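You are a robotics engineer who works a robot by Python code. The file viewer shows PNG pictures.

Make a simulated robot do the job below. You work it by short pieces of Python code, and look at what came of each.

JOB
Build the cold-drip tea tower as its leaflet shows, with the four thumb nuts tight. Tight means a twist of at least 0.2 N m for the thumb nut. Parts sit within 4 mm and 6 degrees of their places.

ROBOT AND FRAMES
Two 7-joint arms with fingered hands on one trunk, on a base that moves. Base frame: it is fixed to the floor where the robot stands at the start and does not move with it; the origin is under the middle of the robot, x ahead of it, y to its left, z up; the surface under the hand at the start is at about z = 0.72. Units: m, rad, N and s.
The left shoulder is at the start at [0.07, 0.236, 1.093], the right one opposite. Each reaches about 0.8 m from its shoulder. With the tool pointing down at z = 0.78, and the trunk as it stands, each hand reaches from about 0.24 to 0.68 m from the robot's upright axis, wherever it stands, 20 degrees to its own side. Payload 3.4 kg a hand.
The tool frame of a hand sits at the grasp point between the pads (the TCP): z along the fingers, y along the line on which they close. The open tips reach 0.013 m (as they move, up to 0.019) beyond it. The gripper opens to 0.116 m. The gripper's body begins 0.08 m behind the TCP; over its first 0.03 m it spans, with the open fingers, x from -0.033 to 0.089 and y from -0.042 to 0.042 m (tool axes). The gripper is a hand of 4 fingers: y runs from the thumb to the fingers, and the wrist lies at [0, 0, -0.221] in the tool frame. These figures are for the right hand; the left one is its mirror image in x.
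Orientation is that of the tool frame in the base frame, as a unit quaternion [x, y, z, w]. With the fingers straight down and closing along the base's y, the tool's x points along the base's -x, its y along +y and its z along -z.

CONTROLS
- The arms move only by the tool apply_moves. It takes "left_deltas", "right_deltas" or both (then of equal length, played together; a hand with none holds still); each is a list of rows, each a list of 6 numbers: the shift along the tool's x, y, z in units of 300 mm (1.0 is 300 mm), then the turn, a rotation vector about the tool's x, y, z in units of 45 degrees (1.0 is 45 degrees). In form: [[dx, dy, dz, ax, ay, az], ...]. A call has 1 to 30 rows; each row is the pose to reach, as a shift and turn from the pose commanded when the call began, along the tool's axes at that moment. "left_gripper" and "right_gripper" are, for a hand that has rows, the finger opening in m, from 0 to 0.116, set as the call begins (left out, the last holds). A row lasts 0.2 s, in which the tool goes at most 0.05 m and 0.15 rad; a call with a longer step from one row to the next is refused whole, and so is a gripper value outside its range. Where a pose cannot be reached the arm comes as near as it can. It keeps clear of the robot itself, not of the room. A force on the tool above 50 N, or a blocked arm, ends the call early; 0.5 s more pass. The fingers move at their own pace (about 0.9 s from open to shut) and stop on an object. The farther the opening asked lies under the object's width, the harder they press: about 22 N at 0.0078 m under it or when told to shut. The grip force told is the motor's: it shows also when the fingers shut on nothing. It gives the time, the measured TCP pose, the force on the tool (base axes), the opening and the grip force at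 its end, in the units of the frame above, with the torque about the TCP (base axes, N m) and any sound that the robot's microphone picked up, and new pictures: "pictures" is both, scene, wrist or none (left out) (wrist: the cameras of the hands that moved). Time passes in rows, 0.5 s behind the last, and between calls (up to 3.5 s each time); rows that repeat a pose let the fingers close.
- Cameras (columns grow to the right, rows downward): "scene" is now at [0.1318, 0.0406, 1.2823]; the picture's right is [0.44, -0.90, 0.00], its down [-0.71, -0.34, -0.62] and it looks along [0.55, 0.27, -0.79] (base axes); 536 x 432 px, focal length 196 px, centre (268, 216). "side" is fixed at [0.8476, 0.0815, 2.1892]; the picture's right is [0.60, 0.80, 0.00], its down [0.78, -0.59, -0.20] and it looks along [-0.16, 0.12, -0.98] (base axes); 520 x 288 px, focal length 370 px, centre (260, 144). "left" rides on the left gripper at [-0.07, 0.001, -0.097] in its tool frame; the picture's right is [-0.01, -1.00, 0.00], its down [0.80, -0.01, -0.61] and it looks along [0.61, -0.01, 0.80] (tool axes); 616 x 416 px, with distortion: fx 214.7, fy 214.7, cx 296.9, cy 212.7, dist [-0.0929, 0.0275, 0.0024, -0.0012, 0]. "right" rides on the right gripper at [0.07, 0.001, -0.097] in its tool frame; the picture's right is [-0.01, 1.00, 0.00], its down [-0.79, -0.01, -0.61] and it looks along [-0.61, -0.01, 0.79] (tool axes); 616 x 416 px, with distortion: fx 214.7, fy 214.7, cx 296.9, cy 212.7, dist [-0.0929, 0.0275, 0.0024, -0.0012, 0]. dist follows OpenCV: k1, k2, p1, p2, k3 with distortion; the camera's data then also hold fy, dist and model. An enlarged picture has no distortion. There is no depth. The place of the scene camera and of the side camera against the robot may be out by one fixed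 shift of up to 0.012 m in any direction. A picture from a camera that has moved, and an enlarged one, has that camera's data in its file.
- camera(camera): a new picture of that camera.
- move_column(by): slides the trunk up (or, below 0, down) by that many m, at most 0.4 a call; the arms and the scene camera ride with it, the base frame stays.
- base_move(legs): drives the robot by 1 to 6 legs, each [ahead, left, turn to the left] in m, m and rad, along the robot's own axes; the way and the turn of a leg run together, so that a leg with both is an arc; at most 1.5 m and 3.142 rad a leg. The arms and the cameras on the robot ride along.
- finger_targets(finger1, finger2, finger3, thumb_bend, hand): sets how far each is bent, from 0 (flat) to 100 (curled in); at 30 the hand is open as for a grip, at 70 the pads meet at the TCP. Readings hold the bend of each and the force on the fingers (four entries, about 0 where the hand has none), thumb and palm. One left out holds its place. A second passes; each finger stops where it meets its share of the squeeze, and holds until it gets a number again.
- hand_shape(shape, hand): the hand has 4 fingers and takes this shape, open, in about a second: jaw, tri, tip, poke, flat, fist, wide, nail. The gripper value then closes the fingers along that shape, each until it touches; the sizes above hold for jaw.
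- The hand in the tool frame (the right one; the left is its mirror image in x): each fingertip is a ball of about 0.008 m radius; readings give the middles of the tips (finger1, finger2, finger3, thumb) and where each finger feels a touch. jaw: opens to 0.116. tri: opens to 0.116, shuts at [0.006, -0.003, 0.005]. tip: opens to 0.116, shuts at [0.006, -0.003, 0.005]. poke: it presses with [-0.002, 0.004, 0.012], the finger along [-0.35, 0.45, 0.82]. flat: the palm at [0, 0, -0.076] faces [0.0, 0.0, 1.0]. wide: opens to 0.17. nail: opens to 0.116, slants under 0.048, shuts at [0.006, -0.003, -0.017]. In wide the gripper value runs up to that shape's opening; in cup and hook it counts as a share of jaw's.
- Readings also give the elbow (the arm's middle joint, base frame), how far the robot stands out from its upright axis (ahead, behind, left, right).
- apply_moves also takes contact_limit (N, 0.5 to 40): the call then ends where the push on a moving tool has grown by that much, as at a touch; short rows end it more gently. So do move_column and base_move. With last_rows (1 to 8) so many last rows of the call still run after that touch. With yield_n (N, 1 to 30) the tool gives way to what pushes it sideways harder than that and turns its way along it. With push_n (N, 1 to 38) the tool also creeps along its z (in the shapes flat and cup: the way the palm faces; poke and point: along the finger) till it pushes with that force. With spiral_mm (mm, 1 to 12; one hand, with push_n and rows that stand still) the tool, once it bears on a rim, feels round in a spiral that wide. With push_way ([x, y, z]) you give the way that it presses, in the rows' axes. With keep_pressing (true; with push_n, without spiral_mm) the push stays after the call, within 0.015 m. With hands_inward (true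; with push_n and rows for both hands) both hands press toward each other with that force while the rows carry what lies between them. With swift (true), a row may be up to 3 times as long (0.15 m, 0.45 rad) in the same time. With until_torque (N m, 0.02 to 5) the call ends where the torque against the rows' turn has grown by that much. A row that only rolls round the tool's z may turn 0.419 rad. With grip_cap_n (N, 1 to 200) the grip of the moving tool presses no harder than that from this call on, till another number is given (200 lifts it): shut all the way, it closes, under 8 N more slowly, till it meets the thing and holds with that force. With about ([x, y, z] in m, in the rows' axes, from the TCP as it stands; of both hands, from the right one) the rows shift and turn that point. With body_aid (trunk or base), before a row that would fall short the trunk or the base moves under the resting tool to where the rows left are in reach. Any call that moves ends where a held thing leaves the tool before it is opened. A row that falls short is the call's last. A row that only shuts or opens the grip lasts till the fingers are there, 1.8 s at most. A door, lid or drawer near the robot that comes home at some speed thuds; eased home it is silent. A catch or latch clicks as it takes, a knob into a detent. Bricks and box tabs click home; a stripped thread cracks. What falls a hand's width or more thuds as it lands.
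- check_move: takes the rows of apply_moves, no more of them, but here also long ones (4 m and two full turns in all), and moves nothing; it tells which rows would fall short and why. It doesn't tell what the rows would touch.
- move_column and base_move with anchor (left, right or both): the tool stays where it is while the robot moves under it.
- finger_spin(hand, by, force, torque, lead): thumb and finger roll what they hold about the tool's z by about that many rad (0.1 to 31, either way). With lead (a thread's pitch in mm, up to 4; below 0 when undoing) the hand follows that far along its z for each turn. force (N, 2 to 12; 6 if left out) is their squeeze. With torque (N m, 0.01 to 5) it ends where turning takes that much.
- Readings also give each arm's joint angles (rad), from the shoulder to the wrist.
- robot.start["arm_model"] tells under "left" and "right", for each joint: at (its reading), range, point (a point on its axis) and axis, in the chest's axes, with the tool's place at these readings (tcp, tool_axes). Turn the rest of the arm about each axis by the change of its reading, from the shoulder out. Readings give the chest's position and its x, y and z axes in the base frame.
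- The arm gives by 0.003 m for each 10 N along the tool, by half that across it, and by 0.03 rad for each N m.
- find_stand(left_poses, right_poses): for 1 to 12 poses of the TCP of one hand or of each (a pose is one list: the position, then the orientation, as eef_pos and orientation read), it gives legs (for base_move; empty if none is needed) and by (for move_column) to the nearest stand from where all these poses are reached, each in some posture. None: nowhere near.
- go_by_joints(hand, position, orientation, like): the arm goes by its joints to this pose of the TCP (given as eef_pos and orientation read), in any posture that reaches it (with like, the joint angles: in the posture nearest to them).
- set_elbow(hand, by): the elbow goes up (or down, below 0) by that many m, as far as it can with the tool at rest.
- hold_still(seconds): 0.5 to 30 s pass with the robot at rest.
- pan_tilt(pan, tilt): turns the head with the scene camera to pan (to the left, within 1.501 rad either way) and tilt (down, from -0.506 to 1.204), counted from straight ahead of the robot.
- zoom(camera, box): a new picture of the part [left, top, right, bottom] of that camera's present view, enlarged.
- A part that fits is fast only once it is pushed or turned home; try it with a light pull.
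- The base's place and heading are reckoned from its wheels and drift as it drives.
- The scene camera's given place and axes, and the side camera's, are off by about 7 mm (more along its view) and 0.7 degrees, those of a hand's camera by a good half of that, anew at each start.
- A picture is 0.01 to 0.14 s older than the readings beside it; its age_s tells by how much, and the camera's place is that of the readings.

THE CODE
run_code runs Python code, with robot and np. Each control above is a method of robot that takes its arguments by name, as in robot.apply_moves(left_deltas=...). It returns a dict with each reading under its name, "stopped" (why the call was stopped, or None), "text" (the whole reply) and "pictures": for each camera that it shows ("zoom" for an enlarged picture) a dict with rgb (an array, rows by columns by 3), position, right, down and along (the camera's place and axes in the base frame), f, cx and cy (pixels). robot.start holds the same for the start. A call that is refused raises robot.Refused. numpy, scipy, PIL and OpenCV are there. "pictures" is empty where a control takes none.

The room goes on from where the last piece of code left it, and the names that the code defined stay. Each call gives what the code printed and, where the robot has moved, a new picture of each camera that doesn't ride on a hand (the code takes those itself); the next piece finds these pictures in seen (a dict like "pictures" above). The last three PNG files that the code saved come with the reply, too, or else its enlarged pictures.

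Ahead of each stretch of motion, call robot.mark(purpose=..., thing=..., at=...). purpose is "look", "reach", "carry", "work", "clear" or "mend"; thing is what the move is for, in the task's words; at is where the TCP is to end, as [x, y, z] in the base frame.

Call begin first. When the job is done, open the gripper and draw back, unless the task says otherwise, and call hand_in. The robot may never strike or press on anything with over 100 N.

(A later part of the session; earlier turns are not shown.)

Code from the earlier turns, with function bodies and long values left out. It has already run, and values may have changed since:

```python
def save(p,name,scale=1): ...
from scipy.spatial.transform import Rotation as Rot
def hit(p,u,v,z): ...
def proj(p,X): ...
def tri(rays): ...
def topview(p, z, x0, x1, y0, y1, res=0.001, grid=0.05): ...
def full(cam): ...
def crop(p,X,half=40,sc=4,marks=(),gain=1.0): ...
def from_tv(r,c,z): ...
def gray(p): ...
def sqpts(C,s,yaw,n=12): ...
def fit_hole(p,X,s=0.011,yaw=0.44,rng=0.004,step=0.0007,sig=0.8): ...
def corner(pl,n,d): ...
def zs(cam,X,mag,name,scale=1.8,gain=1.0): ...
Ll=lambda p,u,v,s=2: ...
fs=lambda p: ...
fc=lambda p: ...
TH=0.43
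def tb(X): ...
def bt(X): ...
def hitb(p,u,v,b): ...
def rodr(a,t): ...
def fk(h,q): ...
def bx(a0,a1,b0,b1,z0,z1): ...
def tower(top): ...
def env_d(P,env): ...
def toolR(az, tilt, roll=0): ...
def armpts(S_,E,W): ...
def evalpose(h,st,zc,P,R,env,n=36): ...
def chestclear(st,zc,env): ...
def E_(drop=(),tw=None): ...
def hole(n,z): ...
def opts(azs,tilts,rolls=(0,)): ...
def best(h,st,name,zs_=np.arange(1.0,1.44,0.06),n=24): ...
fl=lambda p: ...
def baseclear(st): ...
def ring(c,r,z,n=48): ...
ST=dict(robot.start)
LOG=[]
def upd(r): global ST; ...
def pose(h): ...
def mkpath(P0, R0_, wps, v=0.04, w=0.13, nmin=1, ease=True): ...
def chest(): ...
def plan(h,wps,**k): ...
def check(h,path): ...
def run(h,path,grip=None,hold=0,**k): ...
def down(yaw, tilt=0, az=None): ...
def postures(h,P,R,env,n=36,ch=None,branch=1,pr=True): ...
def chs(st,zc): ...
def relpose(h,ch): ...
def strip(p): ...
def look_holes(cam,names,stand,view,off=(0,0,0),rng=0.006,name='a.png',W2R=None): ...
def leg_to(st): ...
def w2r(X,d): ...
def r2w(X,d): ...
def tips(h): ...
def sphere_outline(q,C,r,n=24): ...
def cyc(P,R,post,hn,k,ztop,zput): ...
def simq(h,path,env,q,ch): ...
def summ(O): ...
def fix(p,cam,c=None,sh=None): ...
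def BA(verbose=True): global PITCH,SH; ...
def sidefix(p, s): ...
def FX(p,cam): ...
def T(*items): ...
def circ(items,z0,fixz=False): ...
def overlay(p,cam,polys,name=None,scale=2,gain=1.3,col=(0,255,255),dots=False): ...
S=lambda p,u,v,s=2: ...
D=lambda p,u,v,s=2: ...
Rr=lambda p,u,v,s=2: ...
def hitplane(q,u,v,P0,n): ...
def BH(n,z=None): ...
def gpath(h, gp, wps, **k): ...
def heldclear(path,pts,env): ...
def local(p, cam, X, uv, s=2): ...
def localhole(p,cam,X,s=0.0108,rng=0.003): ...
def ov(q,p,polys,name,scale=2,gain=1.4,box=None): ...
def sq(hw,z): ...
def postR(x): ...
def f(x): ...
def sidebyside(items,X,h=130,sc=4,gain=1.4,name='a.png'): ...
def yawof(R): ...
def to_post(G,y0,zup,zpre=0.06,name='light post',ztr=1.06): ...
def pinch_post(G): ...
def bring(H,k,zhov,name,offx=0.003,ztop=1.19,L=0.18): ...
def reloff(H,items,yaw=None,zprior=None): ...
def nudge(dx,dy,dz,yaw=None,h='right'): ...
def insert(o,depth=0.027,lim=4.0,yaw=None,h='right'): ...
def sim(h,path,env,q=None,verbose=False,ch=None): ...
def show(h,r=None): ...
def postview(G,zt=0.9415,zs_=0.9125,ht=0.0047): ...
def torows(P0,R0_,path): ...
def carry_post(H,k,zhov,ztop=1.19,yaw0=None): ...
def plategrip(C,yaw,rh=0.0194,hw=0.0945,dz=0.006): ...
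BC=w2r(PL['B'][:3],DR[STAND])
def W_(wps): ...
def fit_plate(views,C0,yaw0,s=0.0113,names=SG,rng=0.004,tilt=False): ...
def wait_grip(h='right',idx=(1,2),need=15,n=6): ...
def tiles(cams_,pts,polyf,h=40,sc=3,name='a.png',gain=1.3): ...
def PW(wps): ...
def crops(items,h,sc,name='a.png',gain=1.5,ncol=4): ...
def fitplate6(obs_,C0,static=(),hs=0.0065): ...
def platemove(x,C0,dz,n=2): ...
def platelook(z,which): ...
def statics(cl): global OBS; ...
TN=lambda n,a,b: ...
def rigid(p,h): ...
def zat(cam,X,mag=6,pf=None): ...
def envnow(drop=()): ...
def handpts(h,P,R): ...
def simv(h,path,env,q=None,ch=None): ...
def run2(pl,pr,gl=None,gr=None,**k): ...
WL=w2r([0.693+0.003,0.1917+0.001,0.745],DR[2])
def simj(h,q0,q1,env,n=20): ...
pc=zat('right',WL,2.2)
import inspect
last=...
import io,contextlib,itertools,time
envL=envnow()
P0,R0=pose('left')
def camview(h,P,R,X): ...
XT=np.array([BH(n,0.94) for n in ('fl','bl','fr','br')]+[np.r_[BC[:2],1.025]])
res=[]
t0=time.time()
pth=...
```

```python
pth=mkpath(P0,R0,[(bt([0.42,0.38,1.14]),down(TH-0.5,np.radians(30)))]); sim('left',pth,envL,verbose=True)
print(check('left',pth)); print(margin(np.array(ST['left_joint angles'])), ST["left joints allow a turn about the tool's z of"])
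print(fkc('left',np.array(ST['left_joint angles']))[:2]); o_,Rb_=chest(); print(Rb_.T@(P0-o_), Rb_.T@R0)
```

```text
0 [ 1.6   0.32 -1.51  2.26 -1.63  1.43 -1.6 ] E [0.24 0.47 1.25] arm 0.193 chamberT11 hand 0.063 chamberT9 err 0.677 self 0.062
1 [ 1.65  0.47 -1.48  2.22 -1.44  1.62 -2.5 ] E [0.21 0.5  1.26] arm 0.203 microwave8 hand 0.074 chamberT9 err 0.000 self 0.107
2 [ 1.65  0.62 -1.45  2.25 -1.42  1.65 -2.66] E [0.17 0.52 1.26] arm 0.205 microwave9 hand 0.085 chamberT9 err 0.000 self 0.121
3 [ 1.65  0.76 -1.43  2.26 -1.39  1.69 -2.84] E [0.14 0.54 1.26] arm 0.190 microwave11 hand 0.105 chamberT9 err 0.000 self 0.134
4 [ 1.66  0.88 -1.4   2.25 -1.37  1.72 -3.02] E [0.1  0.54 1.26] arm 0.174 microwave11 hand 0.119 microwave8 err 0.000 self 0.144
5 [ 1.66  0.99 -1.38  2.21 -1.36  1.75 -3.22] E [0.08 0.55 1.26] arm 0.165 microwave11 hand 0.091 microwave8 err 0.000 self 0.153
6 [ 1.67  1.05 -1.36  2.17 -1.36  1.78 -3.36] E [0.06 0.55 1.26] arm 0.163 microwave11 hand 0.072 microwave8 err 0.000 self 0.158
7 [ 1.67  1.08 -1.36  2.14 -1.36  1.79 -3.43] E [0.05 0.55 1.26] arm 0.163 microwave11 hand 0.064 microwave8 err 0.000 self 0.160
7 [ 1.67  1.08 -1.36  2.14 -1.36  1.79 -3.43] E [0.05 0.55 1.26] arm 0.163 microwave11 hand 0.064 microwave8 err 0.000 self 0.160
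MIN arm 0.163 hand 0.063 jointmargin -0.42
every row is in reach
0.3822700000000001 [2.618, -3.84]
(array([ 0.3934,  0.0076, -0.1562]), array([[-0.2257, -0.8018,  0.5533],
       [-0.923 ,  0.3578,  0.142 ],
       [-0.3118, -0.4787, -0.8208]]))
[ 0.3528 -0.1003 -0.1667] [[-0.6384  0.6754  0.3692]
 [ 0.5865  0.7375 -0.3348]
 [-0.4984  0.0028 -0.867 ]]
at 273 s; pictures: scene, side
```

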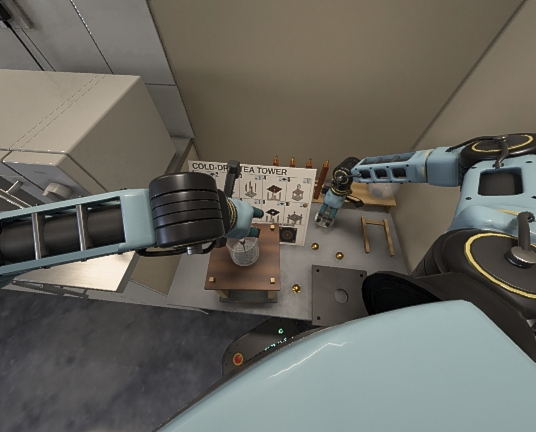

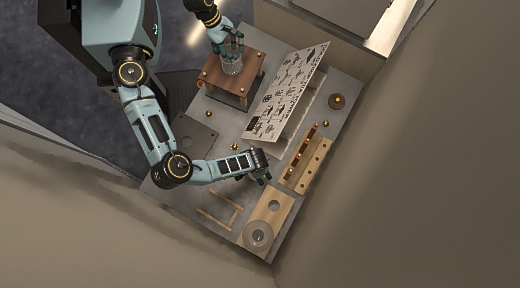

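```python
def fk_new(h,q):
    M=robot.start['arm_model'][h]; pts=np.array(M['point'],float); ax=np.array(M['axis'],float); ax/=np.linalg.norm(ax,axis=1)[:,None]
    tcp=np.array(M['tcp'],float); Rt=np.array(M['tool_axes'],float).T; dq=np.array(q)-np.array(M['at'])
    pts=pts.copy(); ax=ax.copy()
    for i in range(7):
        Rr=Rot.from_rotvec(ax[i]*dq[i]).as_matrix(); c=pts[i].copy()
        pts[i+1:]=(pts[i+1:]-c)@Rr.T+c; ax[i+1:]=ax[i+1:]@Rr.T; tcp=Rr@(tcp-c)+c; Rt=Rr@Rt
    return tcp,Rt,pts,ax
for h in ('left','right'):
    for s in LOG[::25]+[LOG[-1]]:
        o=np.array(s['chest position']); Rb=np.array(s['chest axes']).T
        q=np.array(s[h+'_joint angles']); Pm=Rb.T@(np.array(s[h+'_eef_pos'])-o); Rm=Rb.T@Rot.from_quat(s[h+'_orientation']).as_matrix()
        a=fk_new(h,q); b=fkc(h,q)
        print(h,round(s['clock'],0),q.round(2),'new',(a[0]-Pm).round(3),round(Rot.from_matrix(a[1]@Rm.T).magnitude(),3),'old',(b[0]-Pm).round(3),round(Rot.from_matrix(b[1]@Rm.T).magnitude(),3))
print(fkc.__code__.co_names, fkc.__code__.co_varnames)
```

```text
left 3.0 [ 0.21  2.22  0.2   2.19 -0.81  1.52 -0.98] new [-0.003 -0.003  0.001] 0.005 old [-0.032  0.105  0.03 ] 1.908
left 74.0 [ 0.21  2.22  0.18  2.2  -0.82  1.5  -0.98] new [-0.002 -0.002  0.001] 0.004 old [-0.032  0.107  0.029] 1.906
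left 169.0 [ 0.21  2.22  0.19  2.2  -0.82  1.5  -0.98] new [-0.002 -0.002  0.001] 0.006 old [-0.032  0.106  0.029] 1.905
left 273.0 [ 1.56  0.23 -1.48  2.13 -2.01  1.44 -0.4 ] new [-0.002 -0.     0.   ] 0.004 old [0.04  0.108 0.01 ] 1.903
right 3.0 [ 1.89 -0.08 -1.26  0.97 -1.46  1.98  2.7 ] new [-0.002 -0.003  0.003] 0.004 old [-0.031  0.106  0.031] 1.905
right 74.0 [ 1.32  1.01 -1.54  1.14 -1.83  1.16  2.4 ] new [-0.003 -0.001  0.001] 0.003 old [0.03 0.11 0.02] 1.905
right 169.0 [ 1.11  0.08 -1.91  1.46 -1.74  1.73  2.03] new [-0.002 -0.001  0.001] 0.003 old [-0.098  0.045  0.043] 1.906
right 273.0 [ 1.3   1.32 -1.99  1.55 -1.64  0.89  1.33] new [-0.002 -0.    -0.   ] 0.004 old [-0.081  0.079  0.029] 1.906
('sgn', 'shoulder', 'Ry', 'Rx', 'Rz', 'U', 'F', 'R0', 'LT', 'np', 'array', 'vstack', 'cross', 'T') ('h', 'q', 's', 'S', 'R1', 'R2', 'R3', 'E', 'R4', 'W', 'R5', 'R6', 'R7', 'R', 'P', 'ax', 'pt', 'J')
at 273 s; pictures: none, as the robot has not moved
```

```python
Rw=R0.copy()
for h in ('left','right'):
    q=np.array(ST[h+'_joint angles']); R7_=fkc(h,q)[1]@Rw.T; print((R7_.T@fk_new(h,q)[1]).round(3))
R0=np.round(R7_.T@fk_new(h,q)[1])+0.0
for h in ('left','right'):
    for s in LOG[::25]+[LOG[-1]]:
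        o=np.array(s['chest position']); Rb=np.array(s['chest axes']).T
        q=np.array(s[h+'_joint angles']); Pm=Rb.T@(np.array(s[h+'_eef_pos'])-o); Rm=Rb.T@Rot.from_quat(s[h+'_orientation']).as_matrix()
        b=fkc(h,q); print(h,(b[0]-Pm).round(3),round(Rot.from_matrix(b[1]@Rm.T).magnitude(),3))
import types
used=set()
for k,v in list(globals().items()):
    if isinstance(v,types.FunctionType):
        def names(c):
            s=set(c.co_names)
            for x in c.co_consts:
                if isinstance(x,types.CodeType): s|=names(x)
            return s
        used|=names(v.__code__)
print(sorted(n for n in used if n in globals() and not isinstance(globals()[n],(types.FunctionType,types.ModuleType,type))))
```

```text
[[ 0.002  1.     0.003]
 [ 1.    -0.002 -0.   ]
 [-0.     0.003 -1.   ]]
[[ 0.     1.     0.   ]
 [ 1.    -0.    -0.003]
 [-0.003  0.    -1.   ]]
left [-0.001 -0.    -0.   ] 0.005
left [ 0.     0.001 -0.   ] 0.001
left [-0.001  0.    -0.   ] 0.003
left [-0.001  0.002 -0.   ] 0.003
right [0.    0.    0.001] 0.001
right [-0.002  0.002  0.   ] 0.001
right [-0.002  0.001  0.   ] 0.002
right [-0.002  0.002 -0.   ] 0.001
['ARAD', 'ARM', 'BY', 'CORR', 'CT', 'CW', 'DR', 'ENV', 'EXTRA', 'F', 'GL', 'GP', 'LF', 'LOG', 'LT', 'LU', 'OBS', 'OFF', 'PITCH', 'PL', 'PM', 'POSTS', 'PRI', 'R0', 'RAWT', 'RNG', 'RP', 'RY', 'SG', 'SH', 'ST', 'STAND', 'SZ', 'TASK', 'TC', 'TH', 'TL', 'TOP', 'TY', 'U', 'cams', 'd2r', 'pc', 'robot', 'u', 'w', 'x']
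at 273 s; pictures: none, as the robot has not moved
```

```python
PL0,RL0=pose('left')
res=[]
for a,b,z,yw,tl in itertools.product((0.26,0.3,0.36,0.42),(0.38,0.43,0.47),(1.02,1.08,1.14,1.2),(-1.3,-0.9,-0.5,-0.1),(0,15,30,45)):
    P=bt([a,b,z]); R=down(TH+yw,np.radians(tl))
    V=camview('left',P,R,XT)
    if not((V[:,0]>20).all() and (V[:,0]<596).all() and (V[:,1]>10).all() and (V[:,1]<300).all()): continue
    pth=mkpath(PL0,RL0,[(P,R)])
    with contextlib.redirect_stdout(io.StringIO()): v,q=simv('left',pth,envL)
    res.append((min(v[0],v[1],v[2]*0.25),a,b,z,yw,tl,v,q.round(2),V.round(2)))
res.sort(key=lambda r:-r[0]); print(len(res))
for r in res[:24]: print(r[:8], r[8][:,:2].astype(int).tolist(), r[8][:,2])
```

```text
113
(0.067, 0.42, 0.38, 1.2, -0.5, 30, [0.187, 0.067, 0.28], array([ 1.59,  0.97, -1.07,  2.05, -1.33,  1.49, -1.53])) [[384, 174], [340, 97], [460, 126], [418, 45], [432, 90]] [0.41 0.41 0.48 0.48 0.36]
(0.065, 0.42, 0.38, 1.2, -0.1, 30, [0.187, 0.067, 0.26], array([ 1.65,  0.95, -1.11,  2.17, -1.5 ,  1.53, -1.03])) [[382, 210], [372, 123], [465, 196], [459, 108], [456, 153]] [0.41 0.41 0.49 0.49 0.37]
(0.064, 0.42, 0.38, 1.14, -0.1, 15, [0.166, 0.064, 0.34], array([ 1.63,  0.82, -1.25,  2.05, -1.5 ,  1.65, -1.03])) [[400, 179], [402, 60], [505, 162], [530, 35], [519, 112]] [0.36 0.35 0.44 0.43 0.31]
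(0.063, 0.42, 0.43, 1.2, -0.1, 30, [0.187, 0.063, 0.26], array([ 1.63,  1.04, -1.12,  2.08, -1.48,  1.51, -1.2 ])) [[410, 207], [401, 121], [493, 193], [489, 105], [493, 150]] [0.43 0.43 0.52 0.52 0.4 ]
(0.0625, 0.42, 0.38, 1.14, -0.5, 30, [0.163, 0.063, 0.25], array([ 1.52,  1.05, -1.19,  2.14, -1.41,  1.34, -1.56])) [[401, 172], [349, 80], [492, 115], [444, 16], [470, 64]] [0.36 0.36 0.44 0.44 0.32]
(0.059, 0.42, 0.38, 1.2, -0.9, 45, [0.166, 0.059, 0.24], array([ 1.41,  1.07, -1.  ,  1.94, -1.05,  1.34, -2.15])) [[367, 182], [299, 137], [408, 118], [342, 77], [370, 98]] [0.41 0.42 0.49 0.5  0.38]
(0.0575, 0.42, 0.38, 1.2, -0.1, 15, [0.185, 0.068, 0.23], array([ 1.72,  0.76, -1.16,  1.94, -1.41,  1.78, -1.04])) [[384, 171], [383, 71], [473, 156], [488, 51], [472, 114]] [0.41 0.4  0.48 0.47 0.36]
(0.055, 0.42, 0.38, 1.14, -0.9, 45, [0.137, 0.058, 0.22], array([ 1.34,  1.14, -1.12,  2.01, -1.08,  1.2 , -2.24])) [[380, 171], [300, 119], [428, 97], [350, 50], [387, 65]] [0.36 0.37 0.45 0.46 0.33]
(0.055, 0.42, 0.43, 1.14, -0.1, 30, [0.17, 0.055, 0.23], array([ 1.56,  1.12, -1.23,  2.17, -1.58,  1.36, -1.2 ])) [[431, 212], [421, 108], [530, 195], [527, 90], [544, 141]] [0.38 0.38 0.48 0.48 0.36]
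(0.055, 0.42, 0.43, 1.2, -0.1, 15, [0.186, 0.055, 0.23], array([ 1.71,  0.84, -1.17,  1.86, -1.42,  1.77, -1.2 ])) [[413, 168], [417, 68], [503, 154], [523, 47], [514, 111]] [0.43 0.42 0.51 0.51 0.39]
(0.0525, 0.36, 0.43, 1.2, -1.3, 45, [0.162, 0.065, 0.21], array([ 1.39,  1.09, -0.98,  1.71, -0.84,  1.71, -2.65])) [[318, 125], [240, 110], [332, 56], [258, 41], [285, 42]] [0.44 0.46 0.53 0.55 0.42]
(0.0525, 0.36, 0.47, 1.2, -1.3, 45, [0.157, 0.065, 0.21], array([ 1.42,  1.07, -1.  ,  1.55, -0.85,  1.8 , -2.75])) [[323, 106], [247, 91], [337, 39], [264, 25], [292, 20]] [0.46 0.48 0.56 0.58 0.45]
(0.0525, 0.42, 0.38, 1.08, -0.9, 45, [0.116, 0.057, 0.21], array([ 1.29,  1.17, -1.26,  2.03, -1.12,  1.06, -2.34])) [[399, 155], [301, 93], [455, 68], [361, 12], [414, 13]] [0.31 0.32 0.41 0.42 0.3 ]
(0.0525, 0.42, 0.38, 1.14, -0.1, 30, [0.185, 0.063, 0.21], array([ 1.57,  1.03, -1.23,  2.26, -1.62,  1.39, -1.01])) [[398, 215], [387, 111], [497, 198], [491, 93], [498, 145]] [0.36 0.36 0.44 0.44 0.32]
(0.052, 0.42, 0.47, 1.2, -0.1, 30, [0.187, 0.052, 0.27], array([ 1.62,  1.09, -1.13,  1.98, -1.46,  1.5 , -1.34])) [[432, 205], [424, 118], [516, 191], [512, 103], [522, 147]] [0.45 0.45 0.55 0.55 0.43]
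(0.051, 0.42, 0.43, 1.2, -0.5, 30, [0.181, 0.051, 0.28], array([ 1.58,  1.04, -1.08,  1.94, -1.3 ,  1.51, -1.7 ])) [[410, 161], [367, 82], [487, 112], [446, 29], [468, 71]] [0.43 0.43 0.51 0.52 0.4 ]
(0.05, 0.36, 0.38, 1.2, -1.3, 45, [0.167, 0.065, 0.2], array([ 1.37,  1.09, -0.95,  1.88, -0.83,  1.6 , -2.52])) [[311, 150], [232, 134], [325, 78], [250, 63], [276, 70]] [0.41 0.44 0.5  0.52 0.39]
(0.05, 0.42, 0.38, 1.2, -1.3, 45, [0.133, 0.05, 0.28], array([ 1.41,  0.87, -0.99,  1.66, -0.94,  1.63, -2.52])) [[342, 158], [263, 142], [355, 86], [280, 71], [314, 80]] [0.42 0.42 0.5  0.5  0.38]
(0.05, 0.42, 0.43, 1.2, -0.5, 45, [0.184, 0.056, 0.2], array([ 1.46,  1.24, -1.05,  2.06, -1.21,  1.19, -1.82])) [[405, 200], [358, 134], [470, 158], [421, 95], [445, 120]] [0.43 0.44 0.52 0.53 0.41]
(0.048, 0.42, 0.38, 1.14, -1.3, 45, [0.093, 0.048, 0.27], array([ 1.34,  0.93, -1.09,  1.73, -0.97,  1.51, -2.63])) [[350, 144], [257, 125], [365, 60], [277, 43], [318, 44]] [0.36 0.37 0.45 0.46 0.34]
(0.048, 0.42, 0.47, 1.14, -0.1, 30, [0.16, 0.048, 0.24], array([ 1.55,  1.17, -1.23,  2.08, -1.54,  1.34, -1.34])) [[457, 209], [449, 106], [556, 193], [555, 87], [582, 138]] [0.4  0.4  0.51 0.51 0.39]
(0.046, 0.42, 0.47, 1.2, -0.5, 45, [0.176, 0.046, 0.21], array([ 1.46,  1.25, -1.06,  1.94, -1.16,  1.23, -1.96])) [[424, 190], [376, 125], [487, 148], [438, 86], [467, 108]] [0.45 0.46 0.55 0.56 0.44]
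(0.046, 0.42, 0.47, 1.2, -0.1, 15, [0.178, 0.046, 0.23], array([ 1.71,  0.88, -1.19,  1.77, -1.44,  1.78, -1.34])) [[437, 166], [445, 65], [527, 152], [552, 44], [547, 107]] [0.45 0.44 0.54 0.53 0.42]
(0.045, 0.36, 0.38, 1.14, -1.3, 45, [0.142, 0.061, 0.18], array([ 1.3 ,  1.16, -1.08,  1.94, -0.88,  1.48, -2.65])) [[313, 134], [221, 115], [330, 51], [243, 34], [271, 31]] [0.36 0.39 0.45 0.48 0.35]
at 273 s; pictures: none, as the robot has not moved
```

```python
print(WL)
c1,e1=circ([(pc,'right',1.6,[(293,290),(480,111),(668,290),(480,467)])],0.732,True); print(c1,e1)
c2,e2=circ([(pc,'right',1.6,[(402,345),(560,345),(481,418)])],0.745,True); print(c2,e2)
Pr,Rr=pose('right'); print(Pr, Rr.round(3))
pn=zat('right',np.r_[c1[:2],0.735],2.2); overlay(pn,'right',[ring(c1,0.040,0.732),ring(c1,0.016,0.745)],'a.png',1.6,1.2)
Rl=down(TH+1.1)
pth=plan('right',[(np.r_[c1[:2],0.747],Rl)],v=0.01); sim('right',pth,envnow(),verbose=True)
```

```text
[0.6938 0.1882 0.745 ]
[0.6955 0.1892 0.04   0.732 ] 0.0001
[0.6954 0.1906 0.016  0.745 ] 0.0
[0.6952 0.1884 0.7859] [[-0.037 -0.999 -0.001]
 [-0.999  0.037  0.001]
 [-0.001  0.001 -1.   ]]
0 [ 1.29  1.3  -1.99  1.52 -1.62  0.87  1.32] E [ 0.54 -0.28  1.2 ] arm 0.036 leaflet11 hand 0.030 stand7 err 0.000 self 0.174
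1 [ 1.27  1.28 -2.    1.49 -1.62  0.85  1.32] E [ 0.54 -0.27  1.19] arm 0.034 leaflet11 hand 0.023 stand7 err 0.000 self 0.173
2 [ 1.25  1.26 -2.    1.47 -1.61  0.83  1.32] E [ 0.54 -0.27  1.19] arm 0.033 leaflet11 hand 0.018 stand7 err 0.000 self 0.171
3 [ 1.23  1.23 -2.    1.44 -1.6   0.81  1.31] E [ 0.54 -0.26  1.19] arm 0.032 leaflet11 hand 0.014 stand7 err 0.000 self 0.170
4 [ 1.22  1.22 -2.01  1.42 -1.59  0.79  1.31] E [ 0.54 -0.26  1.18] arm 0.032 leaflet11 hand 0.012 stand7 err 0.000 self 0.169
5 [ 1.21  1.21 -2.01  1.41 -1.59  0.79  1.3 ] E [ 0.55 -0.26  1.18] arm 0.031 leaflet11 hand 0.012 stand7 err 0.000 self 0.168
5 [ 1.21  1.21 -2.01  1.41 -1.59  0.79  1.3 ] E [ 0.55 -0.26  1.18] arm 0.031 leaflet11 hand 0.012 stand7 err 0.000 self 0.168
MIN arm 0.031 hand 0.012 jointmargin 0.56
at 273 s; pictures: a.png
```

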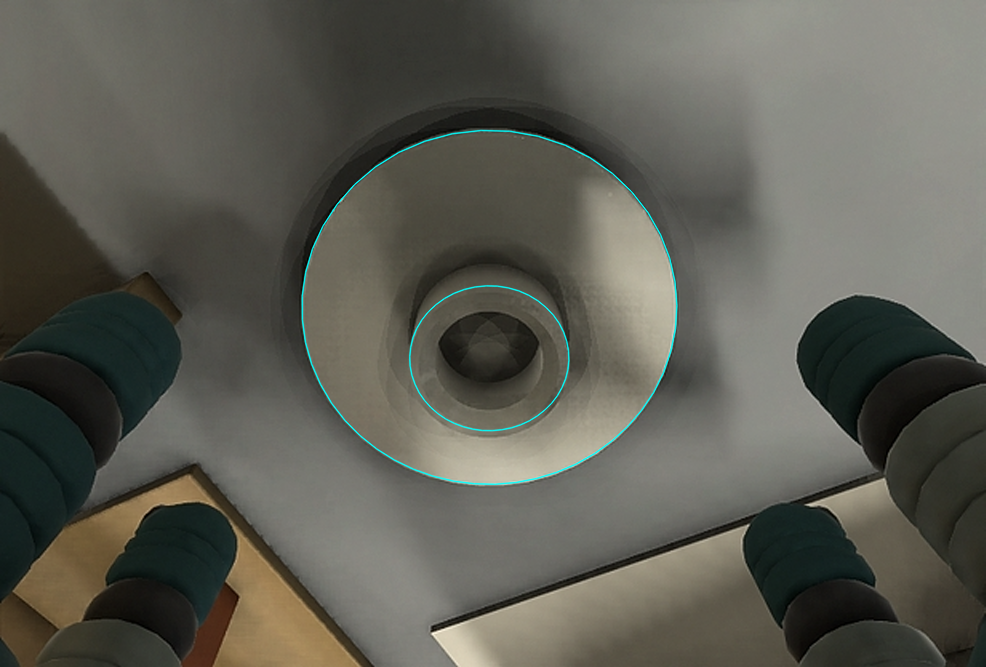

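```python
PARK=(bt([0.41,0.41,1.15]),down(TH-0.15,np.radians(16)))
pl=plan('left',[(PL0+[0,0,0.035]+bt([0,0.05,0]),down(TH-0.15,np.radians(27))),PARK]); v,q=simv('left',pl,envnow()); print(check('left',pl),len(pl))
WLc=np.array([0.6955,0.1894])
pr=plan('right',[(np.r_[WLc,0.760],Rl)],v=0.006); pr=[pose('right')]*(len(pl)-len(pr))+pr if len(pl)>len(pr) else pr
if min(v[:2])>0.04 and v[2]>0.15:
    robot.mark(purpose='reach',thing='white lid (left hand draws back from the chamber)',at=[float(WLc[0]),float(WLc[1]),0.748])
    r=run2(pl,pr,gr=0.024); show('left'); show('right'); print(ST['right_fingertips'],ST['right_shape'])
    pn=zat('right',np.r_[WLc,0.735],1.6); overlay(pn,'right',[ring(WLc,0.040,0.732),ring(WLc,0.016,0.745)],'a.png',1.6,1.2)
    save(full('left'),'b.png',1.5)
```

```text
left MIN arm 0.168 hand 0.058 jointmargin 0.35 | end 8 [ 1.61  0.91 -1.2   2.03 -1.47  1.66 -1.18] E [0.09 0.55 1.25] arm 0.168 microwave11 hand 0.058 microwave8 err 0.000 self 0.148
every row is in reach 9
left t=275.2 stop: None | P [0.2034 0.5442 1.1475] tb [0.4117 0.4099 1.1475] z [ 0.264  0.069 -0.962] yaw 0.280 F [0.9, 0.6, 0.7] T [-0.01, 0.0, 0.02] gap 0.0142 ff [0.0, 0.0, 0.0, 0.0, 0.0, 0.1] q [ 1.6   0.91 -1.19  2.03 -1.48  1.66 -1.19] elbow [0.09 0.55 1.25] chestz 1.2359 []
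right t=275.2 stop: None | P [0.6959 0.1877 0.7598] tb [ 0.7108 -0.1195  0.7598] z [-0.001  0.001 -1.   ] yaw 1.534 F [1.1, -0.3, 0.2] T [0.06, -0.02, 0.0] gap 0.0234 ff [0.1, 0.0, 0.0, 0.0, 0.0, 0.0] q [ 1.24  1.25 -1.99  1.46 -1.61  0.82  1.32] elbow [ 0.54 -0.27  1.19] chestz 1.2359 []
[[0.0197, 0.0204, 0.005], [-0.019, 0.02, 0.004], [-0.0187, -0.0197, 0.0046], [0.0183, -0.0197, 0.0053]] tip
at 275 s; pictures: scene, side, a.png, b.png
```

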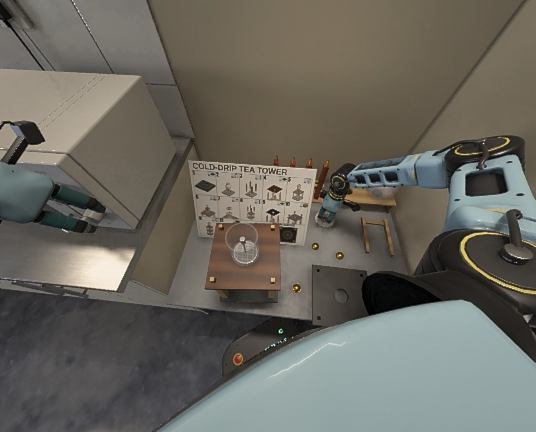

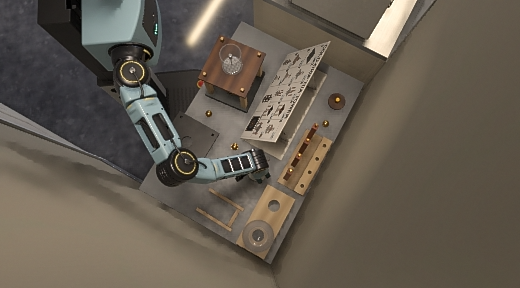

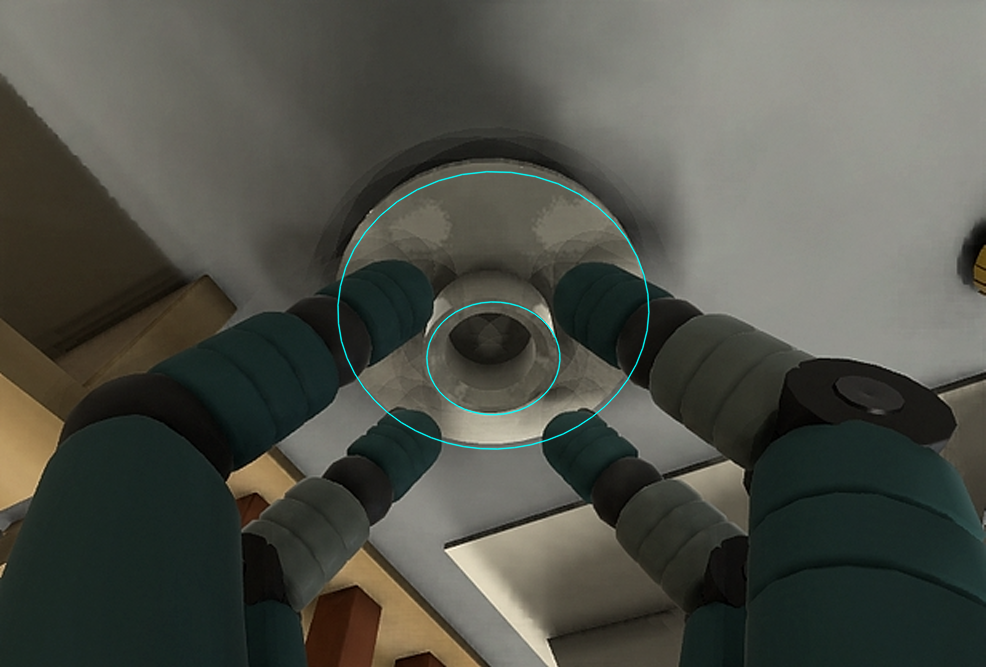

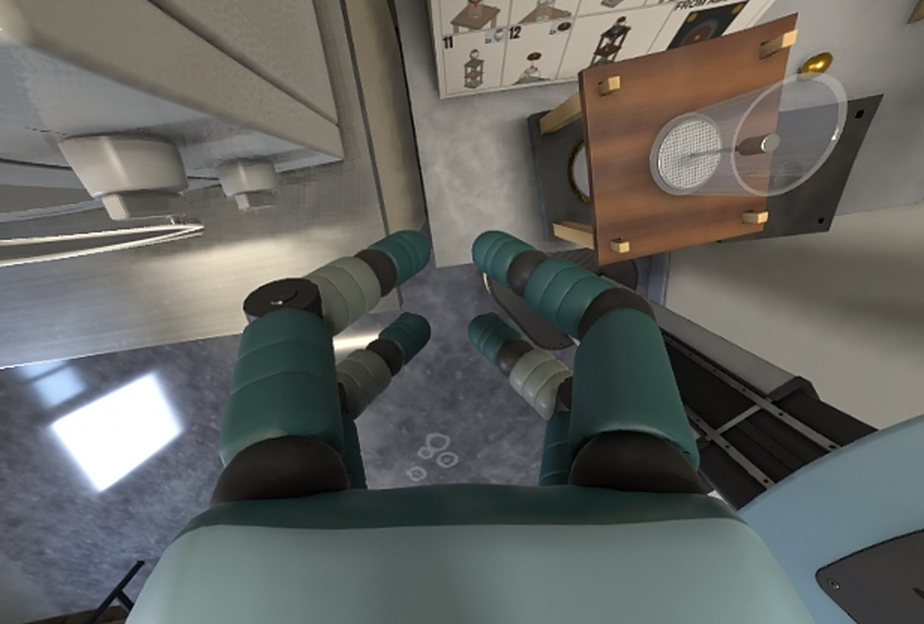

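```python
P,R=pose('right')
r=run('right',[(P+[0,0,-z],R) for z in (0.005,0.010,0.0135)],contact_limit=4); show('right')
P,R=pose('right')
r=run('right',[(P,R)]*2,grip=0.0,grip_cap_n=12); show('right'); print(ST['right_fingertips'],ST['right_grip_force'])
pn=zat('right',np.r_[WLc,0.735],1.6); save(pn,'a.png',1.5)
```

```text
right t=276.2 stop: None | P [0.6958 0.1886 0.7458] tb [ 0.7111 -0.1186  0.7458] z [-0.001  0.001 -1.   ] yaw 1.534 F [-0.3, 0.4, -1.0] T [-0.03, 0.0, 0.01] gap 0.0234 ff [0.0, 0.0, 0.1, 0.0, 0.0, 0.1] q [ 1.2   1.22 -2.    1.42 -1.6   0.79  1.31] elbow [ 0.54 -0.26  1.18] chestz 1.2359 []
right t=277.6 stop: None | P [0.6958 0.1886 0.7454] tb [ 0.7111 -0.1186  0.7454] z [-0.001  0.001 -1.   ] yaw 1.534 F [0.2, 0.2, -0.4] T [0.01, 0.02, 0.01] gap 0.0055 ff [15.6, 11.1, 13.1, 0.1, 10.0, 0.0] q [ 1.2   1.22 -2.    1.42 -1.6   0.79  1.31] elbow [ 0.54 -0.26  1.18] chestz 1.2359 []
[[0.0192, 0.0064, 0.0027], [-0.0195, 0.0081, 0.0039], [-0.0187, -0.0064, 0.0032], [0.0189, -0.0053, 0.0019]] 11.8
at 278 s; pictures: scene, side, a.png
```

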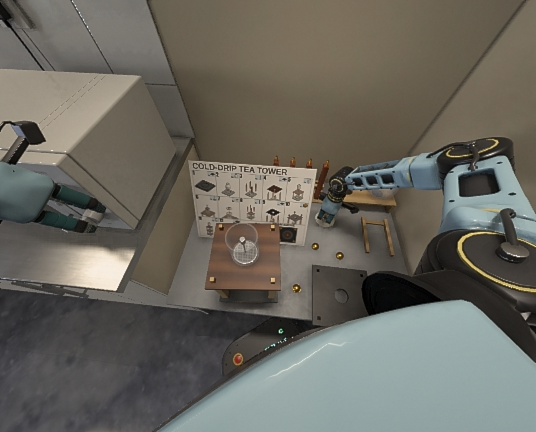

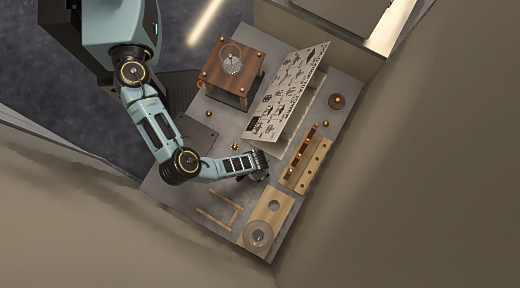

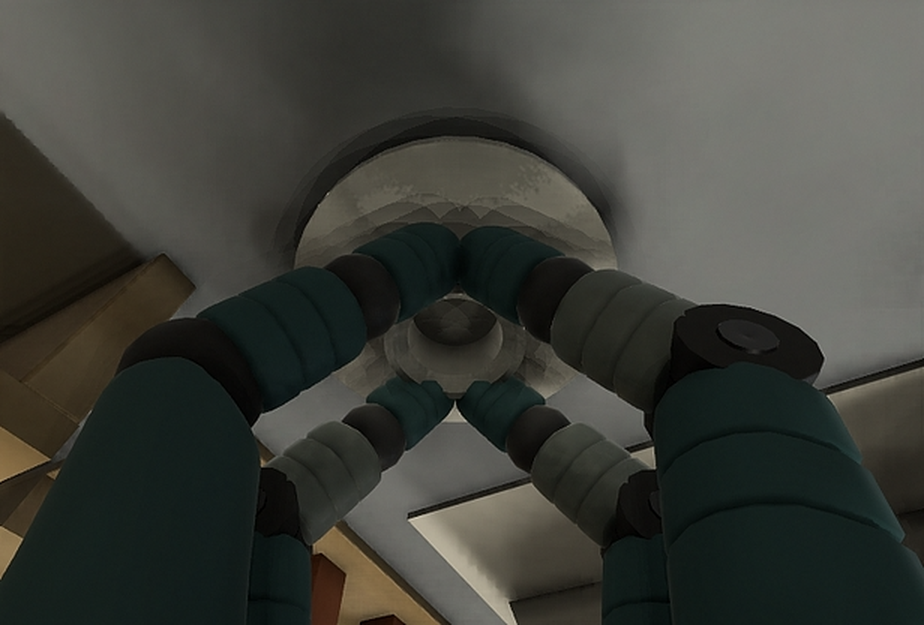

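```python
print(ST['text']); print([k for k in ST if 'touch' in k])
pn=zat('right',np.r_[WLc,0.74],3.5); save(pn,'a.png',1.6)
ps=zs('scene',np.r_[WLc,0.74],6,'b.png',1.8,1.3)
```

```text
clock: 277.6
left_eef_pos: [0.2038, 0.5438, 1.1475]
left_orientation: [-0.138, 0.981, 0.017, 0.136]
left_wrist_force: [0.1, -0.3, 0.1]
left_mean force: [0.21, -0.11, 0.16]
left_ft_torque: [0.02, 0.0, 0.0]
left_finger_gap: 0.0142
left_grip_force: 0.0
left_shape: jaw
left_bend: [65.0, 65.0, 65.0, 65.0]
left_finger forces: [0.1, 0.1, 0.1, 0.1, 0.0, 0.0]
left_fingertips: [[-0.0184, 0.0151, 0.0055], [0.0181, 0.016, 0.0047], [0.0185, -0.0157, 0.0045], [-0.0197, -0.0148, 0.0055]]
left_joint angles: [1.599, 0.909, -1.194, 2.026, -1.477, 1.663, -1.187]
left_elbow: [-0.1401, 0.5373, 1.2519]
right_eef_pos: [0.6958, 0.1886, 0.7454]
right_orientation: [-0.694, 0.72, 0.001, 0.0]
right_wrist_force: [0.2, 0.2, -0.4]
right_mean force: [0.37, 0.11, 0.31]
right_ft_torque: [0.01, 0.02, 0.01]
right_finger_gap: 0.0055
right_grip_force: 11.8
right_shape: tip
right_bend: [71.0, 70.0, 71.0, 76.0]
right_finger forces: [15.6, 11.1, 13.1, 0.1, 10.0, 0.0]
right_fingertips: [[0.0192, 0.0064, 0.0027], [-0.0195, 0.0081, 0.0039], [-0.0187, -0.0064, 0.0032], [0.0189, -0.0053, 0.0019]]
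right_touch: [[0.015, 0.0053, 0.0034], [-0.0139, 0.0071, 0.0027], [-0.0136, -0.0052, 0.0029], [0.0151, -0.0035, 0.001]]
right_joint angles: [1.204, 1.216, -1.995, 1.421, -1.599, 0.789, 1.309]
right_elbow: [0.6026, -0.0113, 1.1827]
right joints allow a turn about the tool's z of: [1.571, -4.189]
trunk travel left (down, up): [-0.744, 0.196]
robot x, y, heading: [0.0982, 0.0885, 1.028]
stands out: [0.497, 0.263, 0.505, 0.548]
chest position: [0.0982, 0.0902, 1.2359]
chest axes: [[0.5175, 0.8557, -0.0025], [-0.8557, 0.5175, 0.0009], [0.0021, 0.0017, 1.0]]
head pan, tilt: [-0.499, 0.998]
['right_touch']
at 278 s; pictures: a.png, b.png
```

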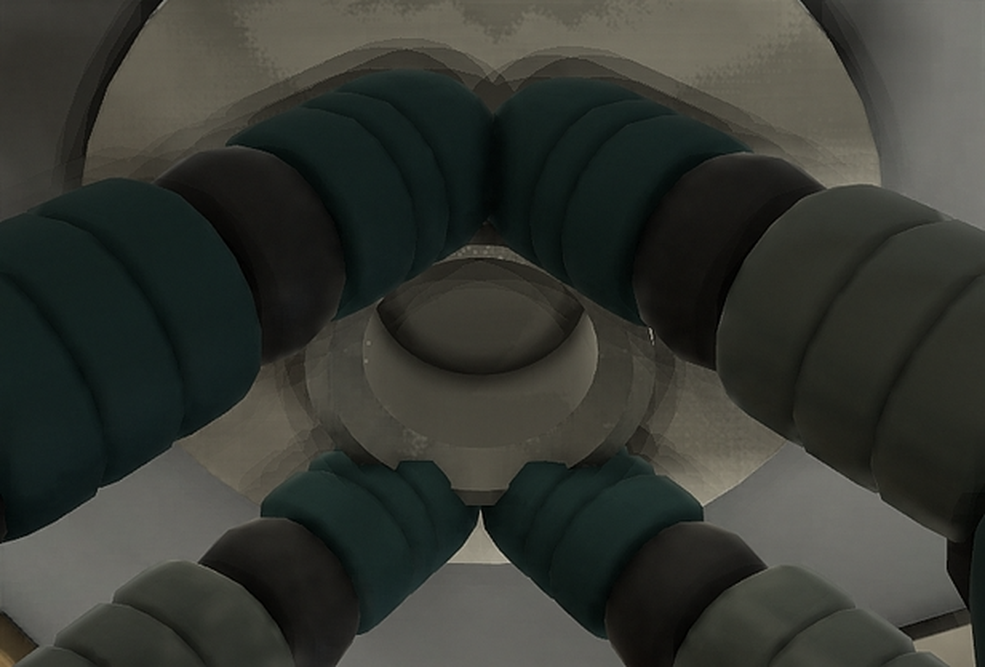

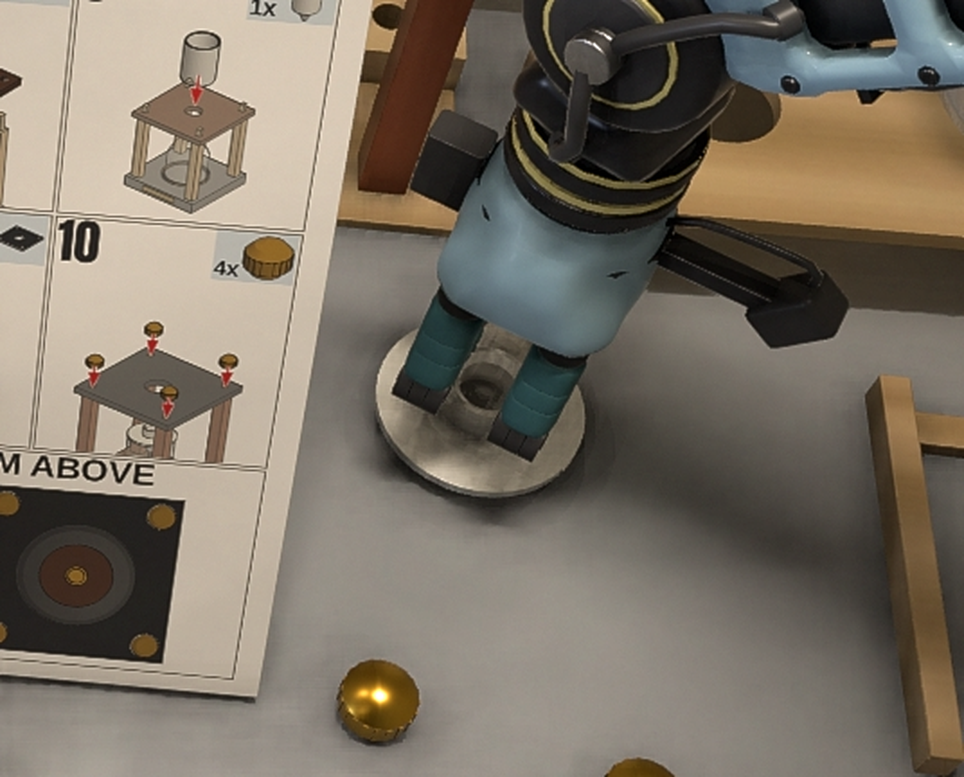

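```python
CH=np.r_[BC[:2],1.0245]
pcl=zat('left',CH,4); pcs=zat('scene',CH,6); pcd=zat('side',CH,6)
pol=[ring(CH,0.0375,1.0245),ring(CH,0.0345,1.0245)]
overlay(pcl,'left',pol,'a.png',1.6,1.2,dots=True); overlay(pcs,'scene',pol,'b.png',1.8,1.2,dots=True); overlay(pcd,'side',pol,'c.png',1.8,1.2,dots=True)
```

```text
at 278 s; pictures: a.png, b.png, c.png
```

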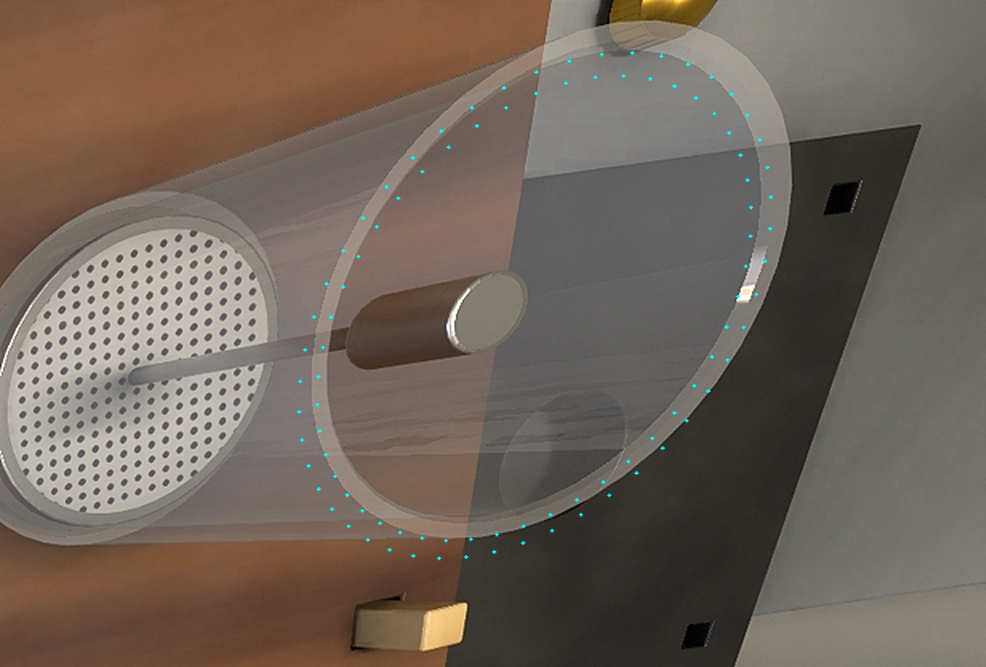

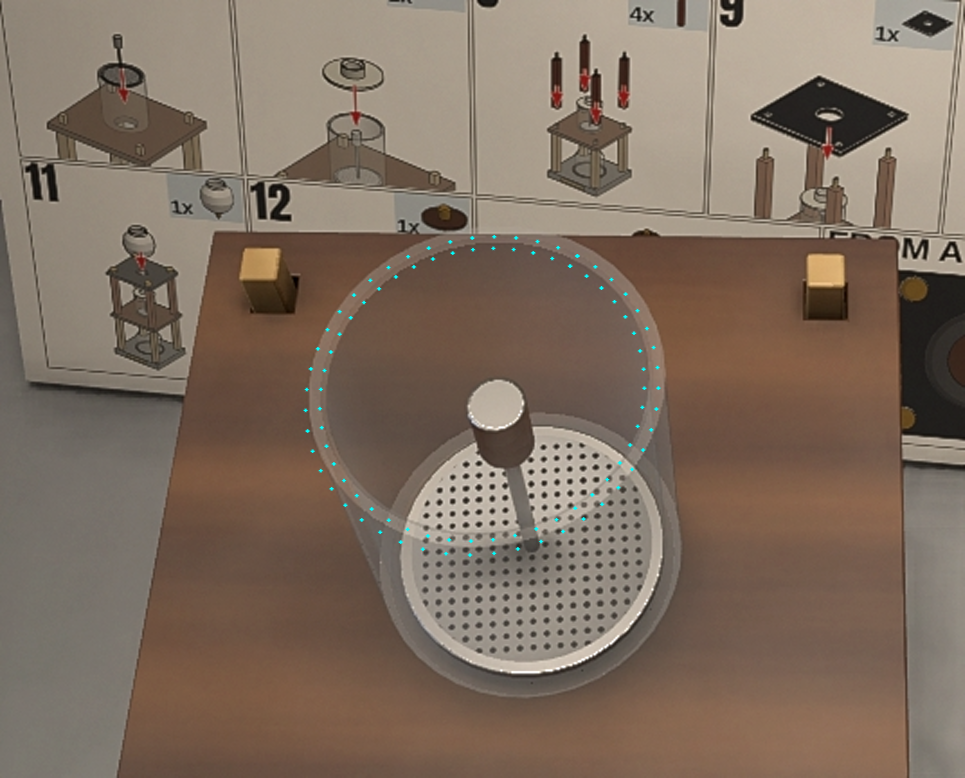

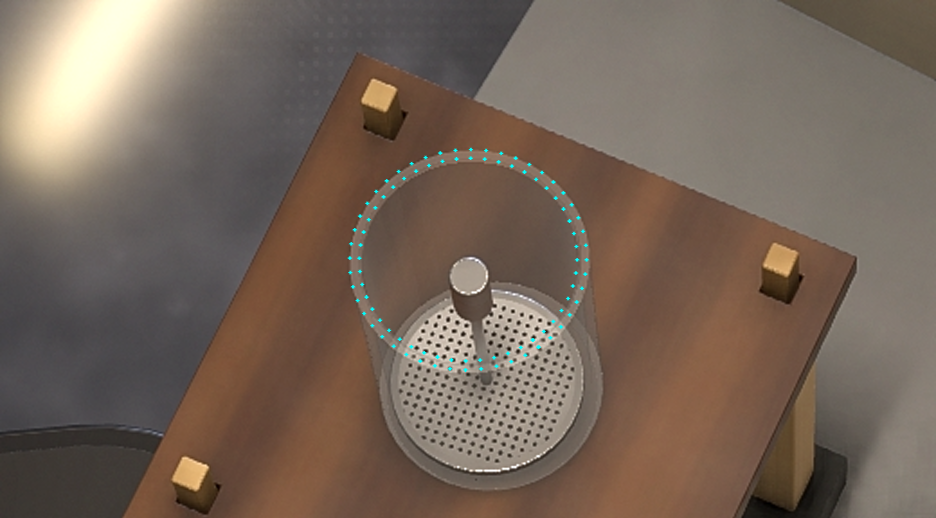

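```python
P,R=pose('right')
R2=down(TH+1.3)
first=[(P+[0,0,z],R) for z in (0.005,0.014,0.028)]
wps=[(bt([0.695,-0.12,0.84]),R),(bt([0.60,-0.10,0.98]),down(TH+1.15)),(bt([0.50,0.03,1.085]),down(TH+1.25)),(np.r_[CH[:2],1.09],R2),(np.r_[CH[:2],1.068],R2)]
pth=first+mkpath(first[-1][0],R,wps)
v,q=simv('right',pth,envnow()); sim('right',pth,envnow(),verbose=True)
lidpts=np.r_[ring([0,0],0.04,0.017,12),ring([0,0],0.033,0.0234,12)]
print(heldclear(pth[3:],lidpts,envnow())); print(len(pth),check('right',pth))
```

```text
right MIN arm 0.009 hand 0.012 jointmargin 0.02 | end 19 [ 1.75  0.69 -1.55  2.21 -1.38  1.6   2.39] E [ 0.59 -0.11  1.28] arm 0.210 chamberT11 hand 0.069 chamberT9 err 0.000 self 0.126
0 [ 1.21  1.22 -1.99  1.42 -1.59  0.8   1.3 ] E [ 0.54 -0.26  1.18] arm 0.033 leaflet11 hand 0.012 stand7 err 0.000 self 0.169
4 [ 1.38  1.45 -1.94  1.71 -1.68  1.03  1.36] E [ 0.51 -0.3   1.21] arm 0.062 leaflet11 hand 0.026 leaflet6 err 0.000 self 0.181
8 [ 1.56  1.77 -1.75  2.24 -1.69  1.42  1.5 ] E [ 0.45 -0.36  1.23] arm 0.012 rightwall5 hand 0.086 leaflet7 err 0.000 self 0.184
12 [ 1.73  1.59 -1.53  2.5  -1.41  1.69  1.87] E [ 0.49 -0.33  1.24] arm 0.040 rightwall5 hand 0.126 chamberT8 err 0.000 self 0.149
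16 [ 1.78  0.93 -1.5   2.35 -1.31  1.65  2.33] E [ 0.58 -0.18  1.28] arm 0.190 rightwall5 hand 0.089 chamberT8 err 0.000 self 0.130
19 [ 1.75  0.69 -1.55  2.21 -1.38  1.6   2.39] E [ 0.59 -0.11  1.28] arm 0.210 chamberT11 hand 0.069 chamberT9 err 0.000 self 0.126
MIN arm 0.009 hand 0.012 jointmargin 0.02
{'table': 0.048, 'leaflet': 0.046, 'stand': 0.028, 'dark': 0.071, 'chamberT': 0.021}
20 every row is in reach
at 278 s; pictures: scene, side
```

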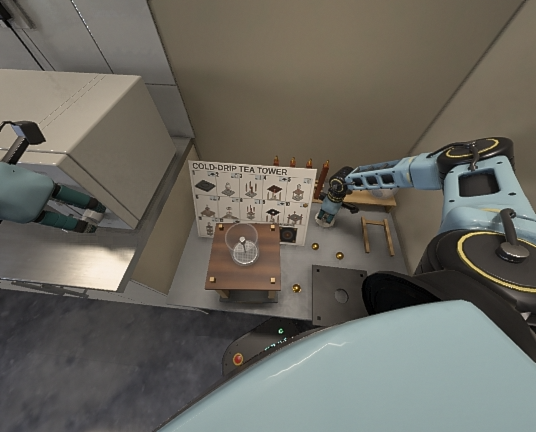

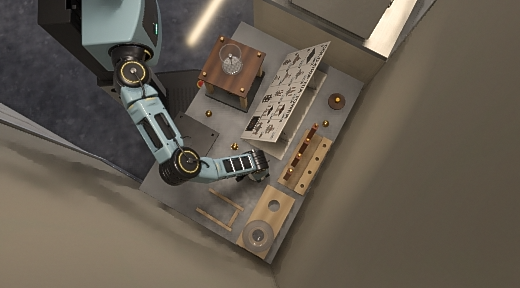

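```python
wps=[(bt([0.70,-0.12,0.84]),R),(bt([0.68,-0.09,0.98]),down(TH+1.15)),(bt([0.61,0.03,1.07]),down(TH+1.22)),(bt([0.51,0.13,1.09]),down(TH+1.28)),(np.r_[CH[:2],1.083],R2),(np.r_[CH[:2],1.068],R2)]
pth=first+mkpath(first[-1][0],R,wps)
v,q=simv('right',pth[3:],envnow()); hc=heldclear(pth[3:],lidpts,envnow()); c=check('right',pth); print(hc,len(pth),c)
if v[0]>0.03 and v[2]>0.15 and 'every row' in c:
    robot.mark(purpose='carry',thing='white lid',at=[float(CH[0]),float(CH[1]),1.042])
    r=run('right',pth); show('right'); print(ST['right_fingertips'],ST.get('right_touch'))
    X=np.r_[CH[:2],1.035]
    pcl=zat('left',X,3.3); pcs=zat('scene',X,6); pcr=zat('right',X,1.5)
    save(pcl,'a.png',1.6); save(pcs,'b.png',1.8); save(pcr,'c.png',1.6)
```

```text
right MIN arm 0.041 hand 0.026 jointmargin 0.30 | end 16 [ 1.77  0.69 -1.57  2.21 -1.37  1.58  2.39] E [ 0.59 -0.11  1.28] arm 0.210 chamberT11 hand 0.069 chamberT9 err 0.000 self 0.125
{'table': 0.048, 'leaflet': 0.028, 'stand': 0.028, 'dark': 0.071, 'chamberT': 0.021} 20 every row is in reach
right t=282.9 stop: None | P [0.3463 0.3357 1.0677] tb [0.4547 0.1608 1.0677] z [ 0. -0. -1.] yaw 1.724 F [0.4, -0.5, -1.0] T [0.0, 0.02, -0.02] gap 0.0049 ff [15.5, 11.7, 16.6, 0.0, 11.1, 0.1] q [ 1.76  0.68 -1.57  2.21 -1.39  1.58  2.4 ] elbow [ 0.59 -0.11  1.28] chestz 1.2386 []
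[[0.0188, 0.0057, 0.0017], [-0.0189, 0.0073, 0.0021], [-0.0187, -0.0064, 0.0032], [0.0194, -0.0042, 0.0019]] [[0.0142, 0.0039, 0.0018], [-0.0144, 0.0068, 0.0023], [-0.0154, -0.0045, 0.0039], [0.0139, -0.0029, 0.0018]]
at 283 s; pictures: scene, side, a.png, b.png, c.png
```

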